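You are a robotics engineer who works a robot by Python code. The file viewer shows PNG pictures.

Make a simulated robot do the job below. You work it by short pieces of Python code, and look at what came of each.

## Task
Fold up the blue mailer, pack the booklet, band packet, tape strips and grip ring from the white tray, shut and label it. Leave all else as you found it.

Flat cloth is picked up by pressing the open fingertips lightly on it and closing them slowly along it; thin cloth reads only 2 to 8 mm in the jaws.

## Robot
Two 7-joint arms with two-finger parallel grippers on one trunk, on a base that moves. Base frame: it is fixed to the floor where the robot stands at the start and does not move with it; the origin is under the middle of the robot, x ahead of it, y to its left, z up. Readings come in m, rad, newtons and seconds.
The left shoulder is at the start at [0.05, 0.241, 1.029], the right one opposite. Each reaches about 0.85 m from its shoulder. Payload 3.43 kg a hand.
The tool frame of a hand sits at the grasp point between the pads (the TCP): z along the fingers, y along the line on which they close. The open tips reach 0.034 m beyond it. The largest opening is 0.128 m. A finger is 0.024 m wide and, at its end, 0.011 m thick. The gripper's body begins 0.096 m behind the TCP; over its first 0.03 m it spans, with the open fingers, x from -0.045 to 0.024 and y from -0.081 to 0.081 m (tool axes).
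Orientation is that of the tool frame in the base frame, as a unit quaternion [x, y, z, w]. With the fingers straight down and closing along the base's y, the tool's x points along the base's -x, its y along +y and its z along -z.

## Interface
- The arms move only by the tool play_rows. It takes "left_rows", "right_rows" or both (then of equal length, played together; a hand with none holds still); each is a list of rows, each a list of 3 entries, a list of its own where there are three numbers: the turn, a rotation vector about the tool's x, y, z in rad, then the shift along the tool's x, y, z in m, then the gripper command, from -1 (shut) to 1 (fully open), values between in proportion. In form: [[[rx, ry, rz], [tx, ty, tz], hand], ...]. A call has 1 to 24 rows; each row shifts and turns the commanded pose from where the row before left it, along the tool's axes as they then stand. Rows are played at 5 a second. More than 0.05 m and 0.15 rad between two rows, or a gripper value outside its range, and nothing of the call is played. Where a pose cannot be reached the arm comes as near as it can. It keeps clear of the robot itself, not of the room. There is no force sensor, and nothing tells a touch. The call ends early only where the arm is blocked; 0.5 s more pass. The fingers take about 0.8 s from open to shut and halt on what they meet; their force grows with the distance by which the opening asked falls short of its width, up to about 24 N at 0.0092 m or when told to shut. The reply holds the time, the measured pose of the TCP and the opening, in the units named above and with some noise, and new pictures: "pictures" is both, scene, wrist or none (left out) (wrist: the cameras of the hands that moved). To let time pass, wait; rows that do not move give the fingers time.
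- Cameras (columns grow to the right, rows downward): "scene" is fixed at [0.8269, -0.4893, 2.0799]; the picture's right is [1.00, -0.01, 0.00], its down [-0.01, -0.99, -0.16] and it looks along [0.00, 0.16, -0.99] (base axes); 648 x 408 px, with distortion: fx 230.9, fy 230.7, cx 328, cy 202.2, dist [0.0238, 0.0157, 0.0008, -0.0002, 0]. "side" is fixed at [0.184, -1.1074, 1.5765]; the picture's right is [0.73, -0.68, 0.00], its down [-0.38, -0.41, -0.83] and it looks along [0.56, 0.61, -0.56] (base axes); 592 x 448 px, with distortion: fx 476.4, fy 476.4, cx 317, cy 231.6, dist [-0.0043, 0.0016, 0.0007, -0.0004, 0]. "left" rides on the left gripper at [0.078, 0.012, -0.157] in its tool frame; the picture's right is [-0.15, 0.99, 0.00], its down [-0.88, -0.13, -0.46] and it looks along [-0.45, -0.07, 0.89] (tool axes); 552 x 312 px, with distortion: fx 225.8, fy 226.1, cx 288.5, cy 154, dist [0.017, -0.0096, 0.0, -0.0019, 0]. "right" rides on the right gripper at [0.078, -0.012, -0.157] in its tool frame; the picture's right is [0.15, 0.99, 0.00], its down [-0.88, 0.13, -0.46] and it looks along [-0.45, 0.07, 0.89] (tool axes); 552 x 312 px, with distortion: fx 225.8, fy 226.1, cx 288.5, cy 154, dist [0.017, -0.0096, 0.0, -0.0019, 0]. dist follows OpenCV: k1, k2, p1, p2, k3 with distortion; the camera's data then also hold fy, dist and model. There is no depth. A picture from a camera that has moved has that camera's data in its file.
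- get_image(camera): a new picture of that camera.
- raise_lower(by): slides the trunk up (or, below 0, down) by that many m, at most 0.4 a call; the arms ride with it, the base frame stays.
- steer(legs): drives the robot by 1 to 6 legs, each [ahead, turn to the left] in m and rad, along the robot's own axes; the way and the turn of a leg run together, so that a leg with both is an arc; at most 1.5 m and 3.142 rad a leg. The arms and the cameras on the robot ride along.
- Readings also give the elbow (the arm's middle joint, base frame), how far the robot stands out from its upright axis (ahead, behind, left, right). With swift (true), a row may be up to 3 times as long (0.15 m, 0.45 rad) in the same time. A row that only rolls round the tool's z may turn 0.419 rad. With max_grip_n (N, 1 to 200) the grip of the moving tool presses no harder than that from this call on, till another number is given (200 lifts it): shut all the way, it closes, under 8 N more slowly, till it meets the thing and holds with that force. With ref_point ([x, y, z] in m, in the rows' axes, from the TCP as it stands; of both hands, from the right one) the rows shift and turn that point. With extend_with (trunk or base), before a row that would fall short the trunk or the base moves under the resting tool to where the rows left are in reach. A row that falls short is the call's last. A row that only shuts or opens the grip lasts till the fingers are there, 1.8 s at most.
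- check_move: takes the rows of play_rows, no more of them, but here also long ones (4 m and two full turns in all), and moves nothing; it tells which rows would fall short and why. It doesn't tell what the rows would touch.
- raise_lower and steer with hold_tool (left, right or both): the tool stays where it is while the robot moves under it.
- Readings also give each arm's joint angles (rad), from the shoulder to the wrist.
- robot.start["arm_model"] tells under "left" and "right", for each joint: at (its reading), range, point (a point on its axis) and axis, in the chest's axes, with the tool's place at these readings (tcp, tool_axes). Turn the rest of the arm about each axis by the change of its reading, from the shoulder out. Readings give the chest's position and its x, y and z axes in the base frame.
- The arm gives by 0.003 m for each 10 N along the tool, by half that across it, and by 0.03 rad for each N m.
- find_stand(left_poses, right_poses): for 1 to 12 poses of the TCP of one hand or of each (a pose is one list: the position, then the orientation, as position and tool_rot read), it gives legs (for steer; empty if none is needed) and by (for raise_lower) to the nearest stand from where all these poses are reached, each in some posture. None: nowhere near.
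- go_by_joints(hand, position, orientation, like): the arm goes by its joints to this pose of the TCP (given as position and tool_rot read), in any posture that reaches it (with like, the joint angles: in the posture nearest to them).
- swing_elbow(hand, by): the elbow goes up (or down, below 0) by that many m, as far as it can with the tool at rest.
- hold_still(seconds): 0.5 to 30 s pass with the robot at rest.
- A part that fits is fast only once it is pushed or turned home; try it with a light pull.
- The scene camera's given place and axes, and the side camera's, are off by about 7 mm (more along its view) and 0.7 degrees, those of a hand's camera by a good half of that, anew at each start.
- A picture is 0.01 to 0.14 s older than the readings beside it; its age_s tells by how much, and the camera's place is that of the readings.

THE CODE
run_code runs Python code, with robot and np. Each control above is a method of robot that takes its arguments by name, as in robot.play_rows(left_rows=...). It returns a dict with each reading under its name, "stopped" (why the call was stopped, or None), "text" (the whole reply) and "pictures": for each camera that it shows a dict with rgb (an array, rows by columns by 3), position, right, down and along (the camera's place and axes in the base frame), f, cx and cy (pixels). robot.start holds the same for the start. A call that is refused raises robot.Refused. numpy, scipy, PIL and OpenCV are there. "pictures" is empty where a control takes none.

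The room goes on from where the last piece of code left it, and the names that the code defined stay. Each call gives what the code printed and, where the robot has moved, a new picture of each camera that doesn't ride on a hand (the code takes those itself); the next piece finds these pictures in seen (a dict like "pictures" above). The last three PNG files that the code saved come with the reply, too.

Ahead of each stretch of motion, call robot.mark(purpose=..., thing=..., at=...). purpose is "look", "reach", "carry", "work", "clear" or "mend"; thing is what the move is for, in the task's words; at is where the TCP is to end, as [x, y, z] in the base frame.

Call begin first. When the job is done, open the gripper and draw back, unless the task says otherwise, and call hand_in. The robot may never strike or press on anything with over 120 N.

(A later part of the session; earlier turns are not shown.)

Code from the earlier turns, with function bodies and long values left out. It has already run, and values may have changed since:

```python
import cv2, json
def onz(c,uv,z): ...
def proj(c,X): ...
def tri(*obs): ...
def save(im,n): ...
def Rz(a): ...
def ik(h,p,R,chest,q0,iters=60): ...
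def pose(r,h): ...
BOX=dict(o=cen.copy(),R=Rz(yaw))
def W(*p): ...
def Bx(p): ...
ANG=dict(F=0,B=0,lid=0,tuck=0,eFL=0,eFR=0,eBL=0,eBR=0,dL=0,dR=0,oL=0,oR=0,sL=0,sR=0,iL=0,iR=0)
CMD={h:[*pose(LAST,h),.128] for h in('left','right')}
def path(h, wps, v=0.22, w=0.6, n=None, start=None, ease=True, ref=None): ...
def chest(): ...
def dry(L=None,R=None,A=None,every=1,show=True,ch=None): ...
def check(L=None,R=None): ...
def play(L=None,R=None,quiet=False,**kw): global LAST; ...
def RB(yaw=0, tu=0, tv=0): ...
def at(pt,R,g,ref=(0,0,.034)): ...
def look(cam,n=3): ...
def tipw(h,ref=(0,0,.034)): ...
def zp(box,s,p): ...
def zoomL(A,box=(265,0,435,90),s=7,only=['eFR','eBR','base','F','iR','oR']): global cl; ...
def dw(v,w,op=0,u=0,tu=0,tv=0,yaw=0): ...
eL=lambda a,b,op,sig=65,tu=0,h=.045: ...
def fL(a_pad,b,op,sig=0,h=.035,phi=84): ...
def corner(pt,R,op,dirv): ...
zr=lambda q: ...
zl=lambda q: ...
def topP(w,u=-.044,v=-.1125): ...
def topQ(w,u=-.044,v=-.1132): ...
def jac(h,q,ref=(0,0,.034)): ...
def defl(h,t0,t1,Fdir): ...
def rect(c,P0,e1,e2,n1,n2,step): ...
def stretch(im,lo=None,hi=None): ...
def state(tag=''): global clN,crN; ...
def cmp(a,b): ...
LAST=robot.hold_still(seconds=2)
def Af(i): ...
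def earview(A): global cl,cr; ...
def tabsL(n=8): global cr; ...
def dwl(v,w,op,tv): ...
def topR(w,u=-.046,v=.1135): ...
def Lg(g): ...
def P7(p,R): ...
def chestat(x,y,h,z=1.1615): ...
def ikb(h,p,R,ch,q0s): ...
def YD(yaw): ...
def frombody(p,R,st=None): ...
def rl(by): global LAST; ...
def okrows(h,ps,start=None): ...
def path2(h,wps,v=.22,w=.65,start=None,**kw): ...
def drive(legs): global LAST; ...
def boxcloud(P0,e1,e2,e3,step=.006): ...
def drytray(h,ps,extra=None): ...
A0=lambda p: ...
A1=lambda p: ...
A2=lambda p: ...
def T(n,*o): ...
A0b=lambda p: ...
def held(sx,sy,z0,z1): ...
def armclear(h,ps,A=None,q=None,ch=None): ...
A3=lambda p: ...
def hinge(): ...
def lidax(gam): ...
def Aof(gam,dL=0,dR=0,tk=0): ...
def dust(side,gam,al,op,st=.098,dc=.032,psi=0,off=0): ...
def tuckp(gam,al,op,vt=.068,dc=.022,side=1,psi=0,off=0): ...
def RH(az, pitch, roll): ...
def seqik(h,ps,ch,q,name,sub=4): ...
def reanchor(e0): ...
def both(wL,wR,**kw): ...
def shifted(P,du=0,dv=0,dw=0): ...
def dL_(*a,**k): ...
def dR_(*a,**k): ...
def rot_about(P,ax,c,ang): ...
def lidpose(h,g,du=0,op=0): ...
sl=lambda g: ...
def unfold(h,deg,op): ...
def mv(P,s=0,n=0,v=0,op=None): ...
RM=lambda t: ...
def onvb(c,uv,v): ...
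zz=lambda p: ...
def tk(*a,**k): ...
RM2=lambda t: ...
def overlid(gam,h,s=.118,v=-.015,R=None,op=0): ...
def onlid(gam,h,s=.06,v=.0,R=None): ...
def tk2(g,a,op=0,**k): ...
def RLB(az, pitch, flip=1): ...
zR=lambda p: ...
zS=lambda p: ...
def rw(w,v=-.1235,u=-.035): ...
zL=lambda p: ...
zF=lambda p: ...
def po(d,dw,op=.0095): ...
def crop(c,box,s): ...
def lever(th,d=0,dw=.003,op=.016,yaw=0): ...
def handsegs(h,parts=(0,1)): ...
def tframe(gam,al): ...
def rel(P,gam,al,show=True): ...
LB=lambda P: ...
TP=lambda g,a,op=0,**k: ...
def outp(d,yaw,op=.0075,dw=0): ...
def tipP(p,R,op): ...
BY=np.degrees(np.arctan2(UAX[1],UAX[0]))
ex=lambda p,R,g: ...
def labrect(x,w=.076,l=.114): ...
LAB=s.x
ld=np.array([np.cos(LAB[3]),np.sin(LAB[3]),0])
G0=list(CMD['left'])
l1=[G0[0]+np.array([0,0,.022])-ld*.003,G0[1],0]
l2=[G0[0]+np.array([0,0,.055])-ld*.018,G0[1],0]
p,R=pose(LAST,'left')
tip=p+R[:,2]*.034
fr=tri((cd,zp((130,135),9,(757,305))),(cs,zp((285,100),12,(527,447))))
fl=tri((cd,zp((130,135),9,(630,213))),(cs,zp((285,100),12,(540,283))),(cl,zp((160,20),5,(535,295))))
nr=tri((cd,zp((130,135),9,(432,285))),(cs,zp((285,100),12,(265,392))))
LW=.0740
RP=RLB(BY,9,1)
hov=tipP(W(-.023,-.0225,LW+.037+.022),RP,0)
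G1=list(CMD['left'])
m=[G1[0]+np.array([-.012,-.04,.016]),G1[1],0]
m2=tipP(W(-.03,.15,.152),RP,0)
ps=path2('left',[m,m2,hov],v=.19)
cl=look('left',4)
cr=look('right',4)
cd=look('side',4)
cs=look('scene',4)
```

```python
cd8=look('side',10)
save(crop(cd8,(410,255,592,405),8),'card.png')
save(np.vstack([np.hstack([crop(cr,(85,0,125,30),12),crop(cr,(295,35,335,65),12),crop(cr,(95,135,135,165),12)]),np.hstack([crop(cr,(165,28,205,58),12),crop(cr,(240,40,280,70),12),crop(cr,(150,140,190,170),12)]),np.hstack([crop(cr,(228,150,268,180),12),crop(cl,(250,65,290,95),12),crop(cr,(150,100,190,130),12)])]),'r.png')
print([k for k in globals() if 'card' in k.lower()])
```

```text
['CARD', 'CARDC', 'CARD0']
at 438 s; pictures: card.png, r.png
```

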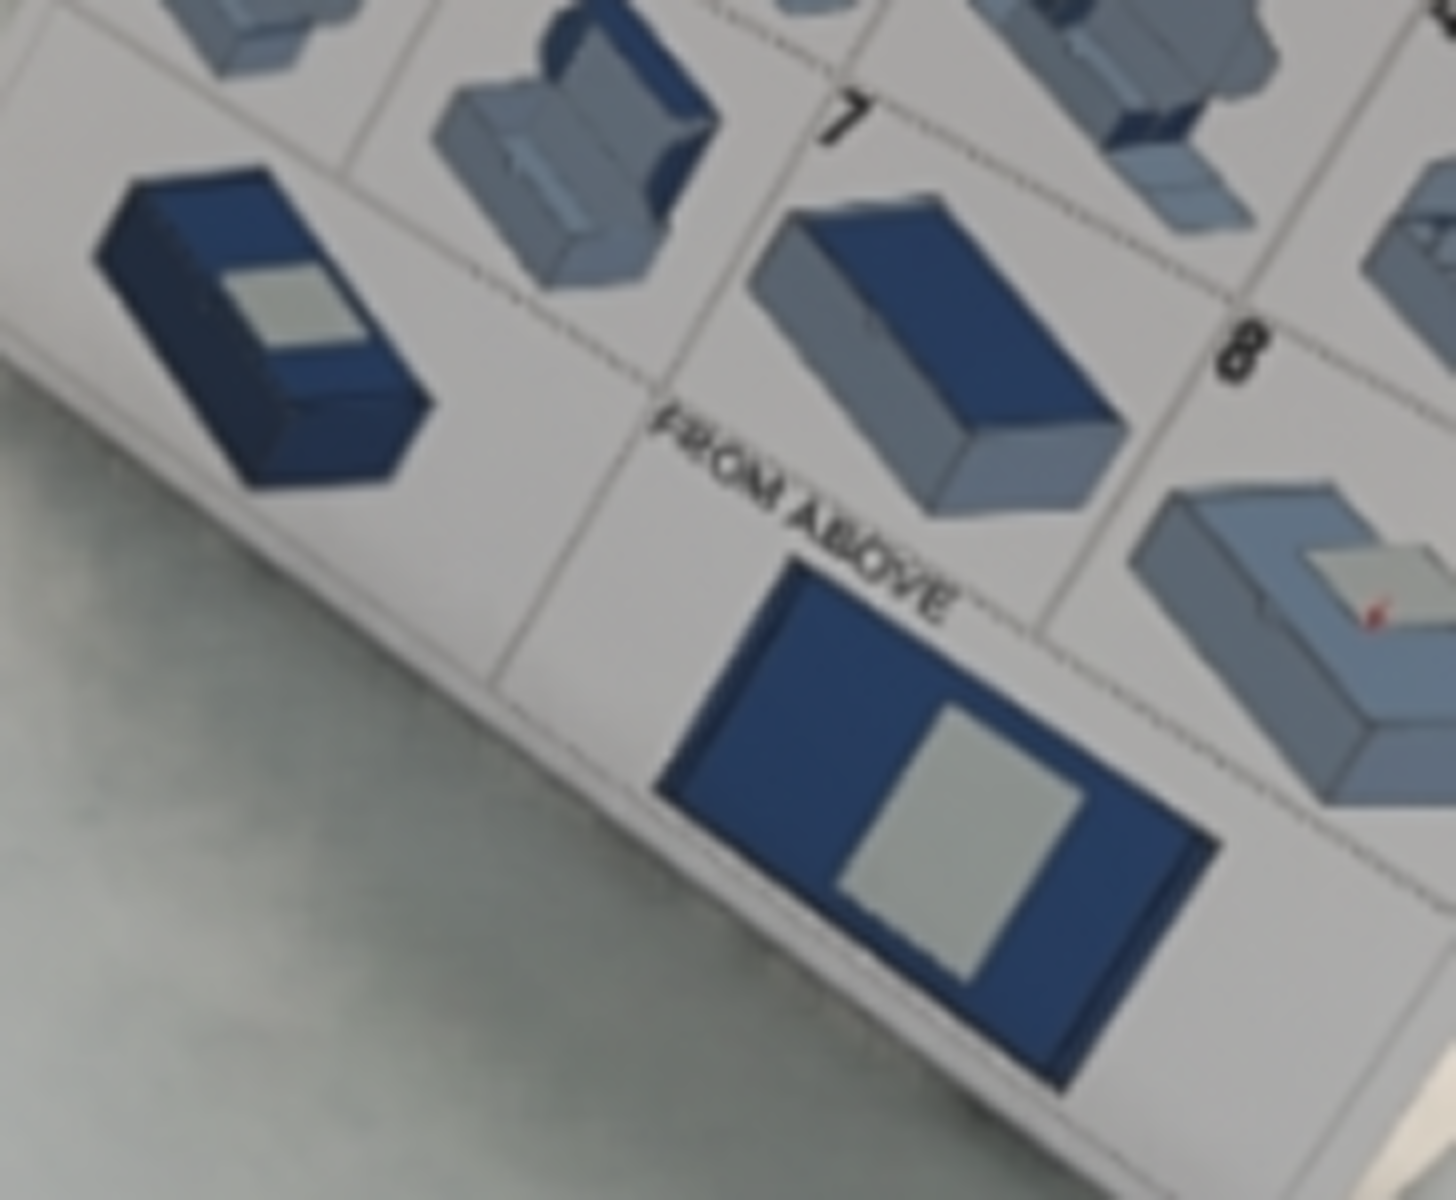

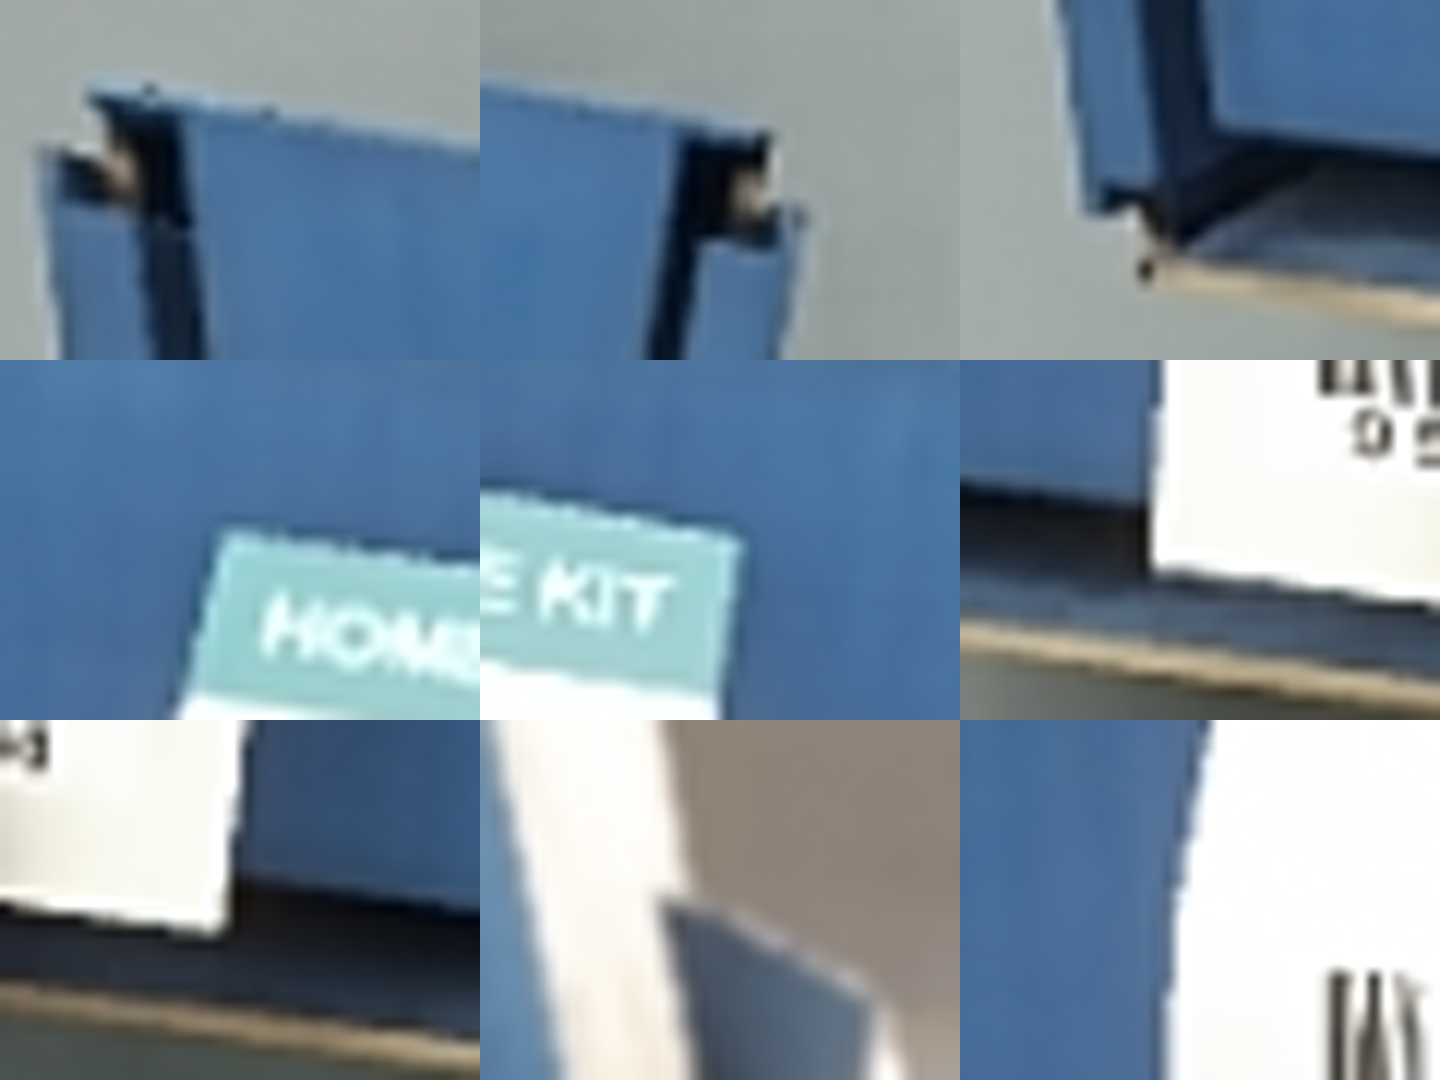

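```python
Hc=cv2.getPerspectiveTransform(np.float32([(793,553),(1222,843),(1062,1097),(653,792)]),np.float32([(76.5,119.5),(76.5,-119.5),(-76.5,-119.5),(-76.5,119.5)]))
q=cv2.perspectiveTransform(np.float32([[(948,702),(1085,795),(968,985),(835,886)]]),Hc)[0];print('card label (u,v)',np.round(q,1),q.mean(0))
Z=BOX['o'][2]+.0745
for k,(o,p) in {'side L back':((85,0),(38,145)),'side R back':((295,35),(328,205)),'side L front':((95,135),(122,215)),'lid BL':((85,0),(183,100)),'lid BR':((295,35),(203,122)),'lid FL':((95,135),(255,127))}.items():
    print('%-14s'%k,np.round(Bx(onz(cr,zp(o,12,p),Z-(.002 if 'lid F' in k else 0)))*1e3,1))
X,e=tri((cr,zp((165,28),12,(222,168))),(cl,zp((250,65),12,(180,175))));print('far L',Bx(X)*1e3,e)
for dz in (-.003,0,.003):
    a=Bx(onz(cr,zp((165,28),12,(222,168)),X[2]+dz));b=Bx(onz(cr,zp((240,40),12,(262,178)),X[2]+dz));print('far',np.round(a*1e3,1),np.round(b*1e3,1),'width',np.linalg.norm(a-b))
p,R=pose(LAST,'left');zn=(p+R[:,2]*.017)[2]
a=Bx(onz(cr,zp((150,140),12,(190,212)),zn));b=Bx(onz(cr,zp((228,150),12,(226,217)),zn));print('near',np.round(a*1e3,1),np.round(b*1e3,1),'width',np.linalg.norm(a-b))
```

```text
card label (u,v) [[ 57.2  17.7]
 [ 57.5 -57.9]
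 [-58.7 -58. ]
 [-58.3  18.5]] [ -0.538  -19.9131]
side L back    [ 75.8 119.4  74.5]
side R back    [  75.2 -120.1   74.5]
side L front   [-75.1 120.2  74.5]
lid BL         [ 80.9 107.2  74.5]
lid BR         [  80.1 -107.8   74.5]
lid FL         [-64.5 107.6  72.5]
far L [61.1669 16.1755 95.9577] [0.0008922557151880688, 0.0008922557151880934]
far [61.6 18.4 93. ] [ 61.7 -58.2  93. ] width 0.07653029268199626
far [61.4 17.1 96. ] [ 61.6 -58.5  96. ] width 0.07560151008800282
far [61.2 15.9 99. ] [ 61.4 -58.8  99. ] width 0.07467272749400945
near [-43.1  17.  137.2] [-43.1 -59.2 137.2] width 0.07622681863376296
at 438 s; pictures: none, as the robot has not moved
```

```python
lb=np.array([.002,0,-.0012])
LT=lambda u,w,op=0,v=-.0218:tipP(W(*(np.array([u,v,w])+lb)),RP,op)
lay=path('left',[LT(-.0237,.122),LT(-.0237,.113),LT(-.0285,.101),LT(-.0305,.0915)],n=8)
out=path('left',[LT(-.0305,.094,.008),LT(-.062,.098,.008),LT(-.085,.105,.008)],n=6,start=lay[-1])
print(check(L=lay));print(check(L=lay+out))
q=np.array(LAST['left_joint angles'])
for P in (lay+out)[1::2]:
    q,ep,er,mg,pts=ik('left',P[0],P[1],chest(),q,40);print('%.0f/%.3f'%(ep*1e3,er),np.round(q,2),np.round(pts[3],2))
for tu in (0,4,8):
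    Rr=RB(180,tu);ps=[at((.045,-.02,.10),Rr,0),at((.045,-.02,.070),Rr,0),at((0.005,-.02,.07),Rr,0),at((-.04,-.02,.066),Rr,0)]
    print(tu,check(R=ps));seqik('right',ps,chest(),np.array(LAST['right_joint angles']),'press')
```

```text
every row is in reach
every row is in reach
0/0.000 [ 1.18  0.44 -1.89  2.12  2.74  1.61 -2.93] [ 0.44 -0.07  1.1 ]
0/0.000 [ 1.15  0.44 -1.9   2.1   2.71  1.59 -2.92] [ 0.44 -0.07  1.09]
0/0.000 [ 1.11  0.44 -1.9   2.08  2.67  1.59 -2.92] [ 0.43 -0.07  1.08]
0/0.000 [ 1.08  0.44 -1.9   2.06  2.64  1.58 -2.92] [ 0.43 -0.07  1.07]
0/0.000 [ 1.08  0.45 -1.9   2.09  2.64  1.6  -2.93] [ 0.43 -0.07  1.07]
0/0.000 [ 1.04  0.46 -1.92  2.17  2.59  1.68 -2.96] [ 0.42 -0.06  1.06]
0/0.000 [ 1.02  0.46 -1.93  2.23  2.56  1.73 -2.99] [ 0.42 -0.06  1.06]
0 every row is in reach
   press 0.17(j2) 0.17(j2) 0.34(j2) 0.42(j2) q [ 1.63  0.02 -1.72  1.13 -1.45  1.46  1.26] elbow [ 0.54 -0.64  1.23]
4 every row is in reach
   press 0.27(j2) 0.27(j2) 0.38(j2) 0.44(j2) q [ 1.64  0.04 -1.73  1.23 -1.51  1.43  1.34] elbow [ 0.54 -0.65  1.23]
8 every row is in reach
   press 0.33(j2) 0.33(j2) 0.41(j2) 0.45(j2) q [ 1.66  0.05 -1.75  1.31 -1.58  1.4   1.42] elbow [ 0.54 -0.65  1.24]
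at 438 s; pictures: scene, side
```

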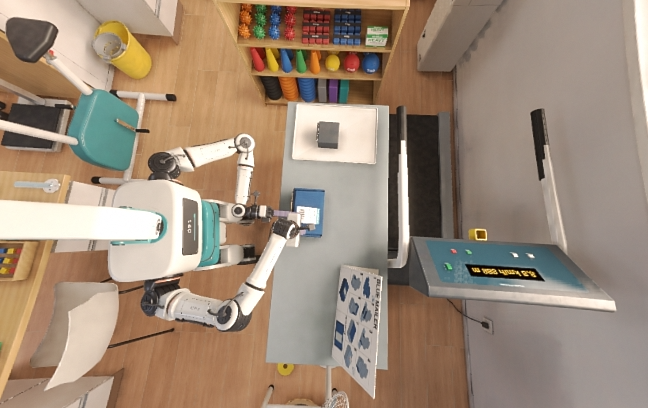

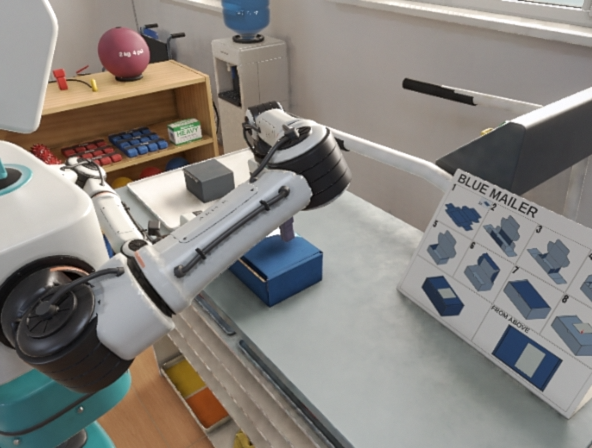

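```python
robot.mark(purpose='carry',thing='label',at=list(map(float,lay[-1][0])))
play(L=lay)
print('tip',tipw('left'))
cl=look('left',4);cr=look('right',4)
save(crop(cl,(100,0,400,240),4.5),'l.png');save(crop(cr,(40,0,400,240),4),'r.png')
def lidview(c,w=.074,res=.00025):
    us=np.arange(.1,-.1,-res);vs=np.arange(.14,-.14,-res);U,V=np.meshgrid(us,vs,indexing='ij')
    P=BOX['o']+np.stack([U,V,np.full_like(U,w)],-1).reshape(-1,3)@BOX['R'].T
    uv=proj(c,P).reshape(*U.shape,2).astype(np.float32);im=cv2.remap(np.ascontiguousarray(c['rgb']),uv[...,0],uv[...,1],cv2.INTER_CUBIC)
    px=lambda u,v:(int(round((.14-v)/res)),int(round((.1-u)/res)))
    cv2.rectangle(im,px(.063,-.0202+.038),px(.063-.114,-.0202-.038),(255,0,0),1);return im
save(lidview(cr),'o.png')
```

```text
t 440.1
  left uvw [-63.3334 -22.7851  96.7   ] err(box,mm) [-1.3 -1.   1.1] rot [-0.009  0.005 -0.005] open 0.0002
  right uvw [  -9.3313 -100.4406  176.5   ] err(box,mm) [ 0.4 -0.4 -2.2] rot [0.002 0.003 0.003] open 0.0
tip [-29.7793 -22.9894  91.2157]
at 440 s; pictures: scene, side, l.png, r.png, o.png
```

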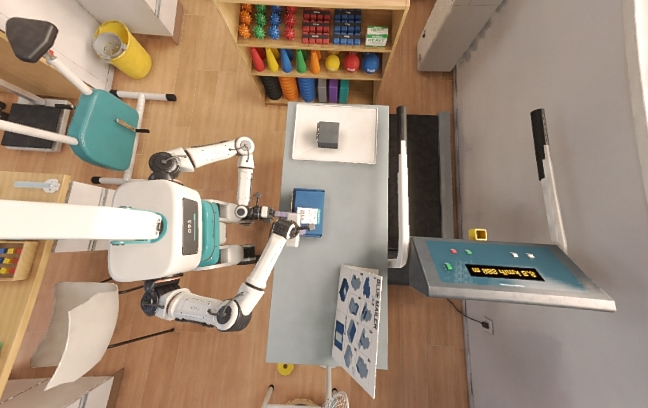

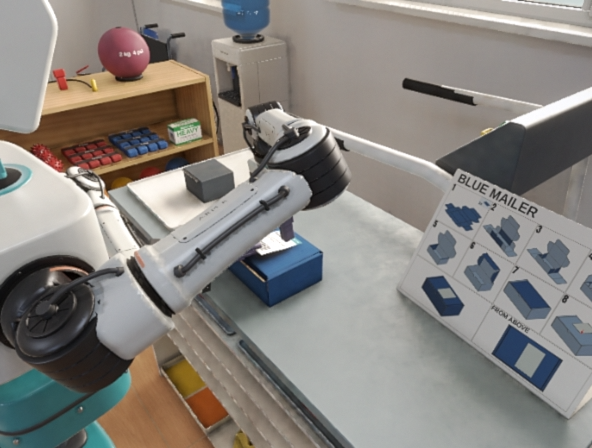

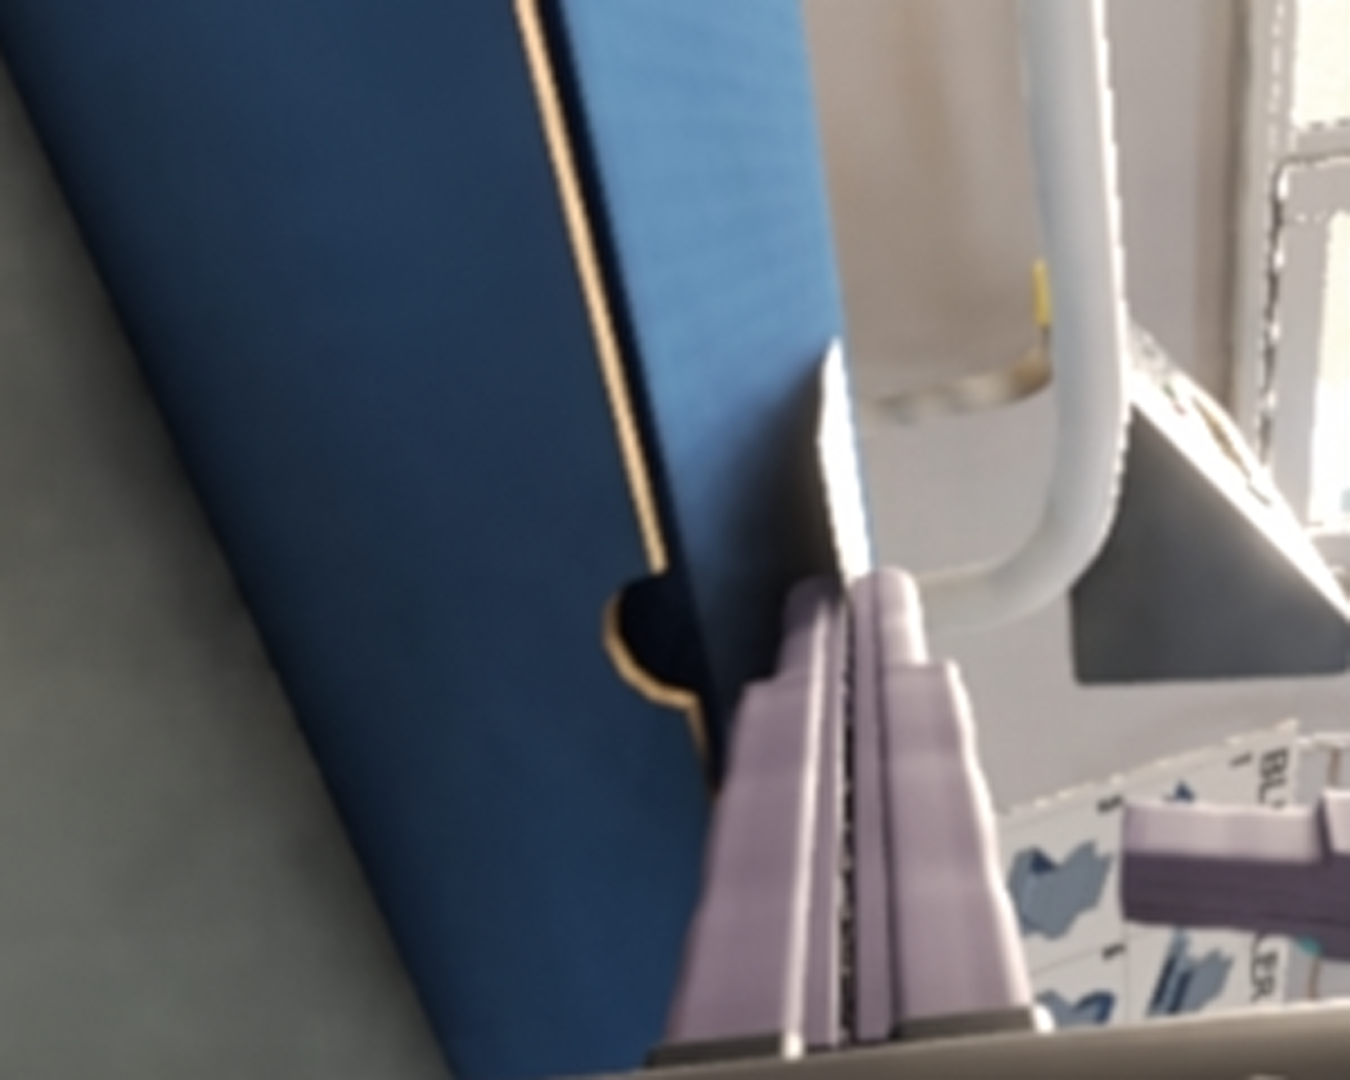

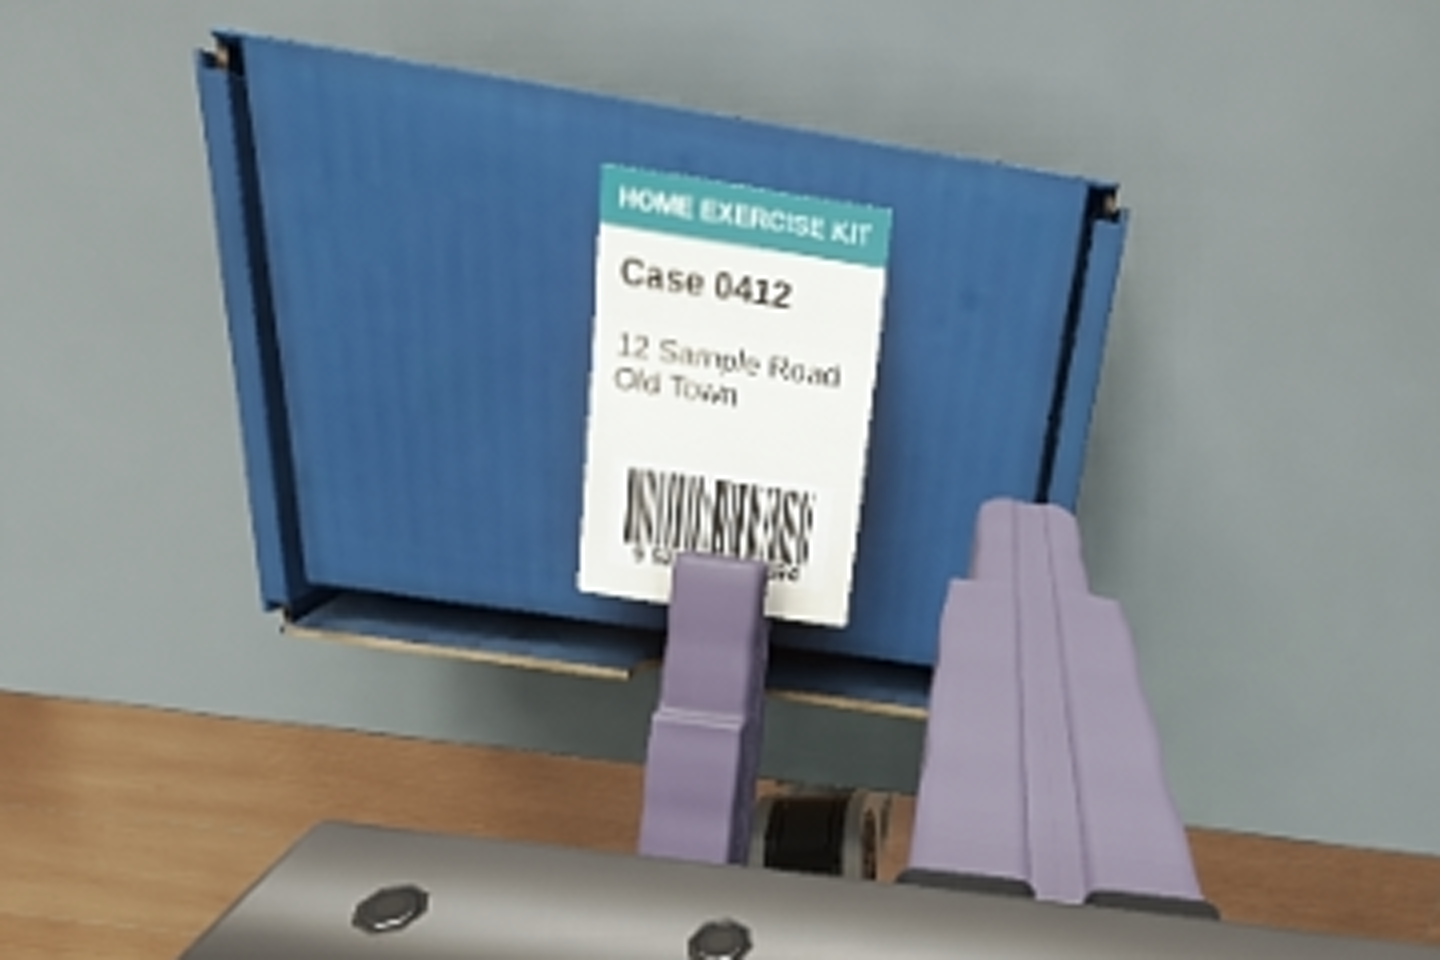

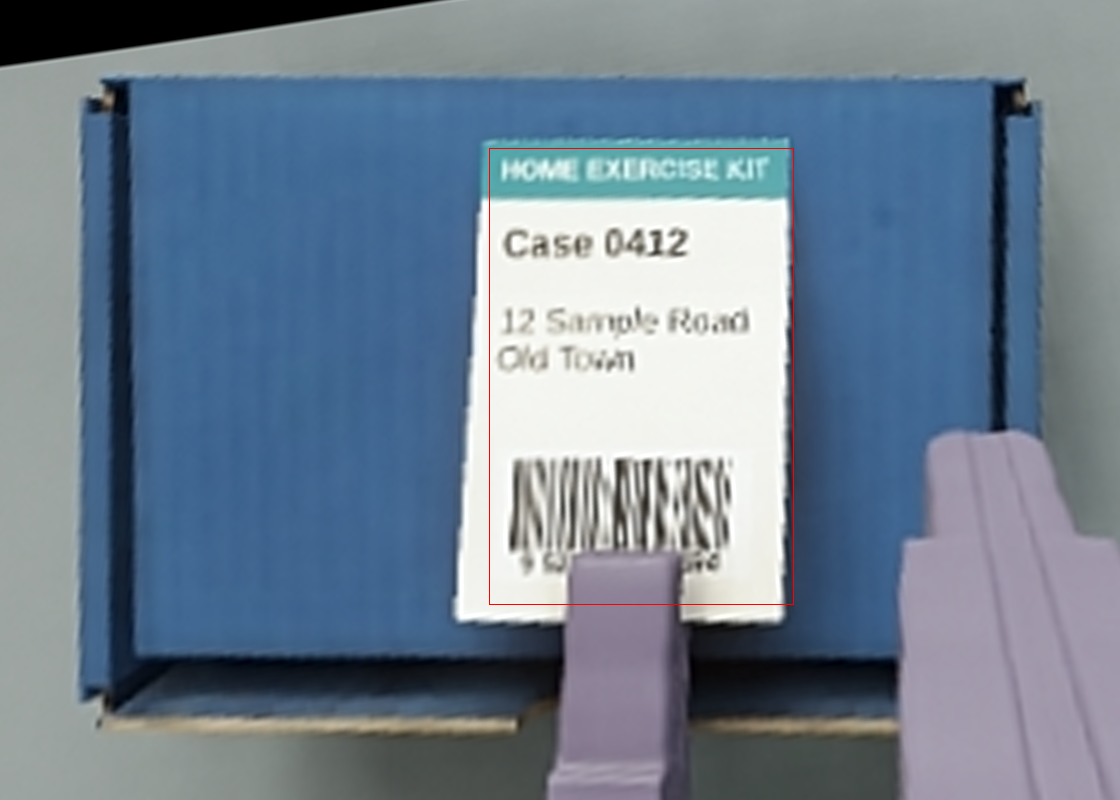

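```python
RQ=RB(180,1.5)
PR=lambda u,w,op=.03:at((u,-.0198,w),RQ,op)
a=path2('right',[at((.03,-.05,.13),RB(180,4),.022),PR(.047,.105),PR(.047,.088)],v=.12)
b=path('right',[PR(.047,.0715)],n=4,start=a[-1]);b+=[b[-1]]
dry(R=a+b,A=ANG);print(check(R=a+b))
robot.mark(purpose='work',thing='label (press the header end)',at=list(map(float,b[-1][0])))
play(R=a+b)
print('tip',tipw('right'))
cl=look('left',4);cr=look('right',4);cd=look('side',4)
save(crop(cl,(100,0,400,240),4.5),'l.png');save(crop(cr,(0,0,552,312),2.5),'r.png');save(crop(cd,(220,205,340,315),9),'d.png')
```

```text
0 | r ik 0/0.00 mg0.57(j6) z144 card274  | hh 60
 1 | r ik 0/0.00 mg0.53(j2) z140 card271  | hh 52
 2 | r ik 0/0.00 mg0.43(j2) z132 card270  | hh 53
 3 | r ik 0/0.00 mg0.30(j2) z122 card271  | hh 59
 4 | r ik 0/0.00 mg0.20(j2) z108 card270  | hh 62
 5 | r ik 0/0.00 mg0.21(j2) z90 card264 lid:12 | hh 62
 6 | r ik 0/0.00 mg0.21(j2) z87 card263 lid:8 | hh 61
 7 | r ik 0/0.00 mg0.21(j2) z82 card262 lid:4 | hh 61
 8 | r ik 0/0.00 mg0.21(j2) z77 card260 lid:-1 B:20 | hh 61
 9 | r ik 0/0.00 mg0.21(j2) z74 card259 lid:-5 B:19 | hh 61
10 | r ik 0/0.00 mg0.21(j2) z74 card259 lid:-5 B:19 | hh 61
every row is in reach
t 442.3
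  left uvw [-62.8229 -22.9563  96.9   ] err(box,mm) [-0.7 -1.2  1.3] rot [-0.005  0.003 -0.003] open 0.0002
  right uvw [ 45.8662 -19.6719 110.5   ] err(box,mm) [-0.2  0.1  5. ] rot [-0.001  0.    -0.001] open 0.0301
tip [ 46.7512 -19.7152  76.5115]
at 442 s; pictures: scene, side, l.png, r.png, d.png
```

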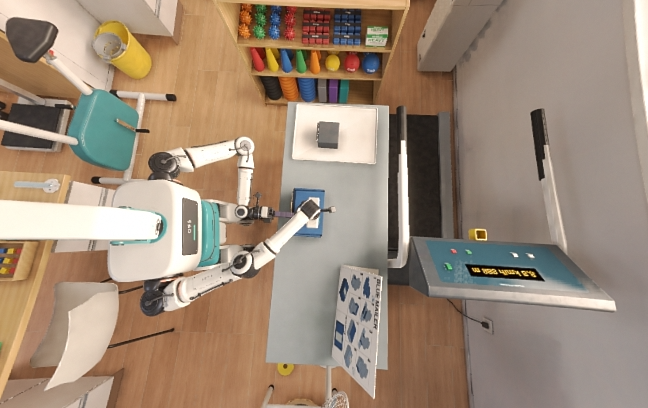

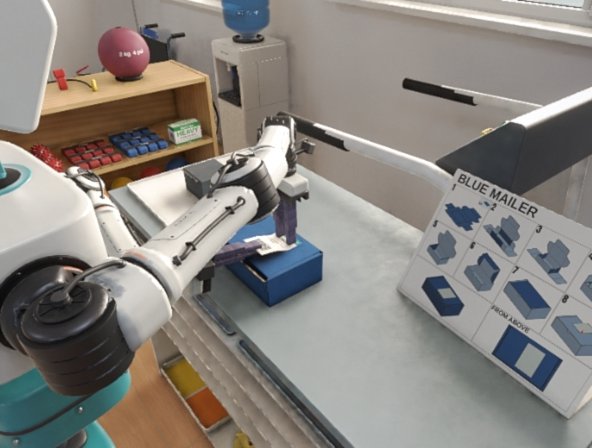

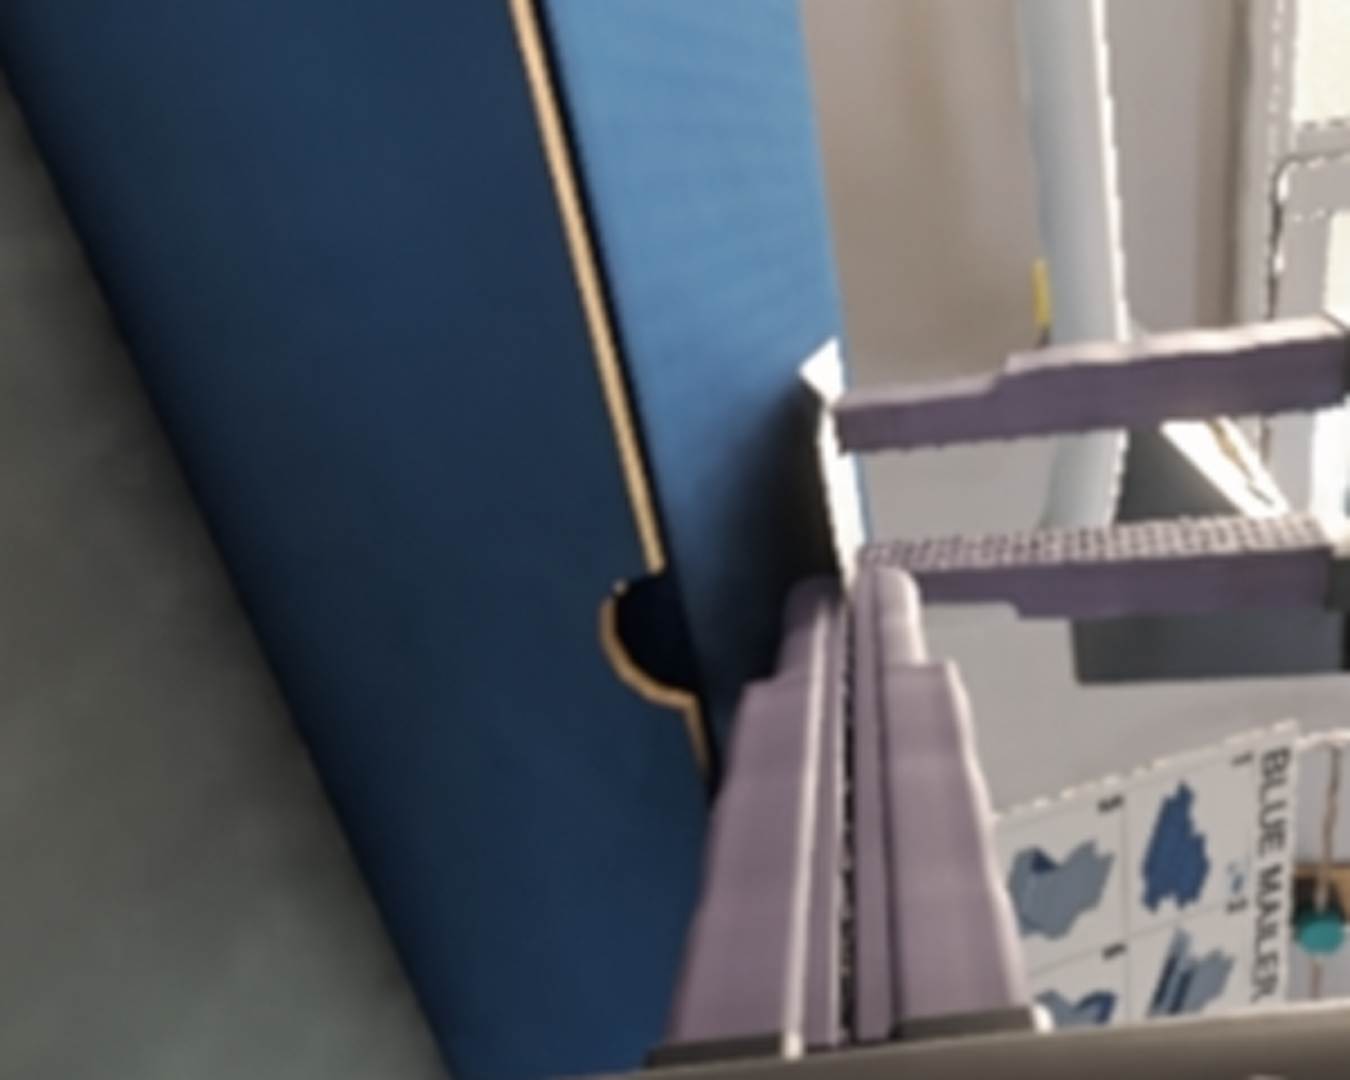

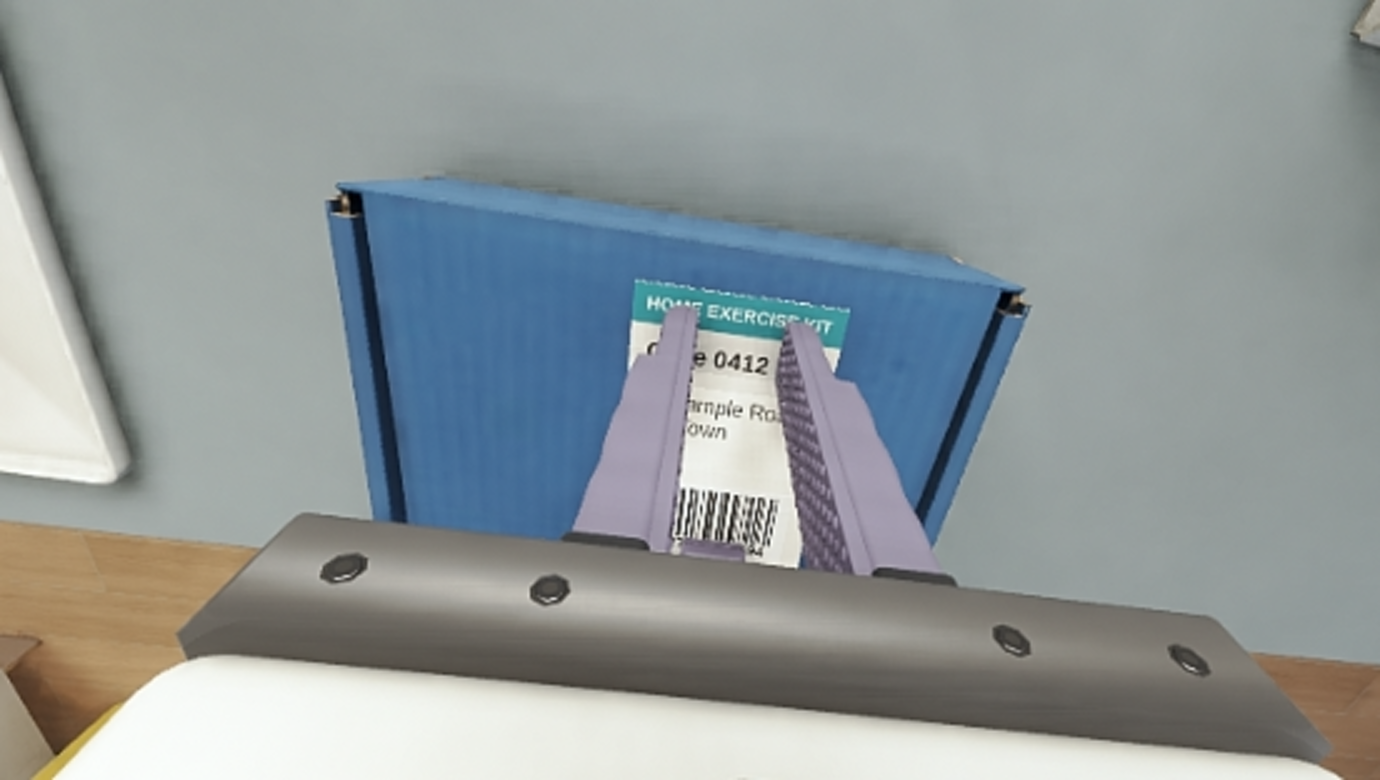

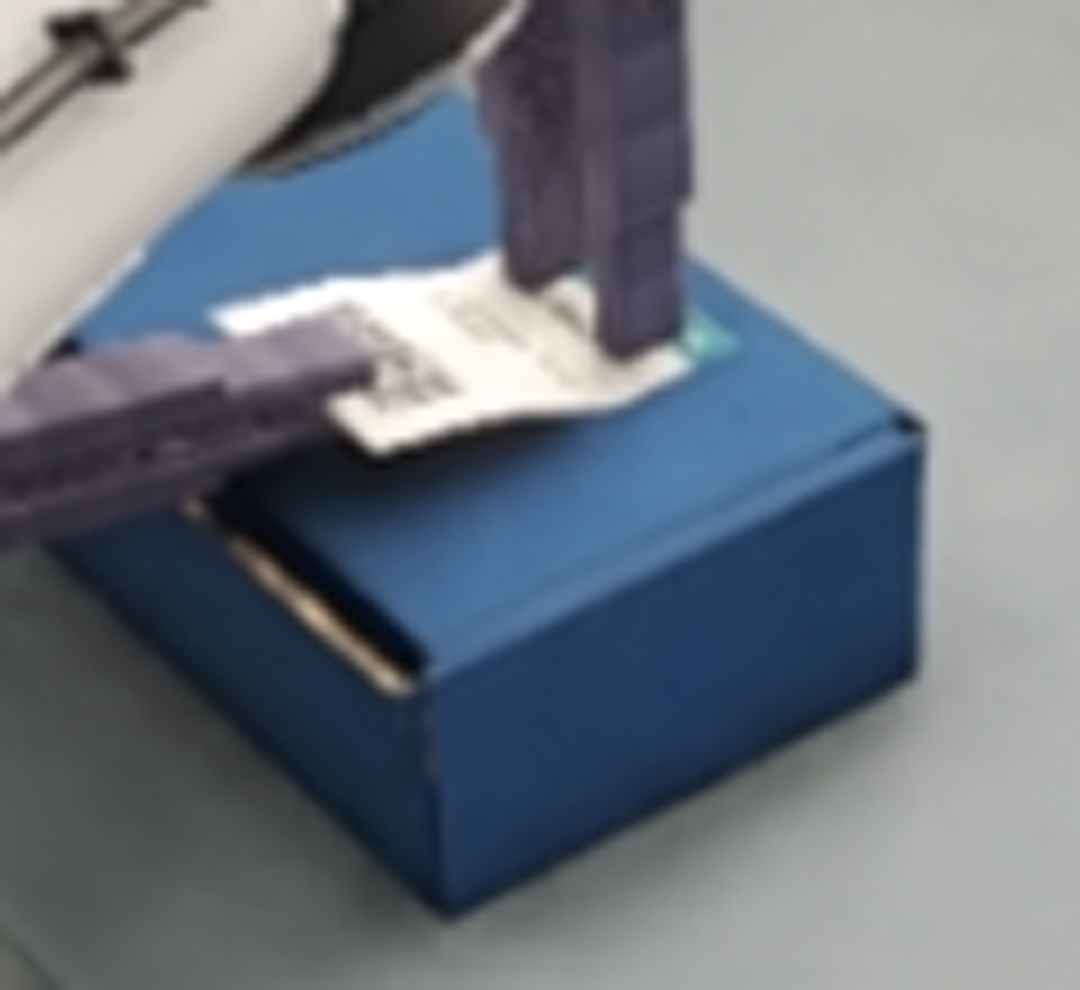

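```python
o0=LT(-.0305,.094,.008)
out=[o0,o0]+path('left',[LT(-.058,.097,.008),LT(-.095,.108,.012)],n=5,start=o0)
print(check(L=out))
robot.mark(purpose='clear',thing='label',at=list(map(float,out[-1][0])))
play(L=out)
cl=look('left',4);cr=look('right',4);cd=look('side',4)
save(crop(cl,(100,0,400,240),4.5),'l.png');save(crop(cr,(100,50,450,250),4),'r.png');save(crop(cd,(220,205,340,315),9),'d.png')
```

```text
every row is in reach
t 444.9
  left uvw [-129.8566  -24.2694  113.4   ] err(box,mm) [-3.3 -2.5  1.3] rot [-0.005  0.003 -0.007] open 0.0116
  right uvw [ 45.7664 -19.6776 110.3   ] err(box,mm) [-0.3  0.1  4.8] rot [ 0.001 -0.002  0.001] open 0.0301
at 445 s; pictures: scene, side, l.png, r.png, d.png
```

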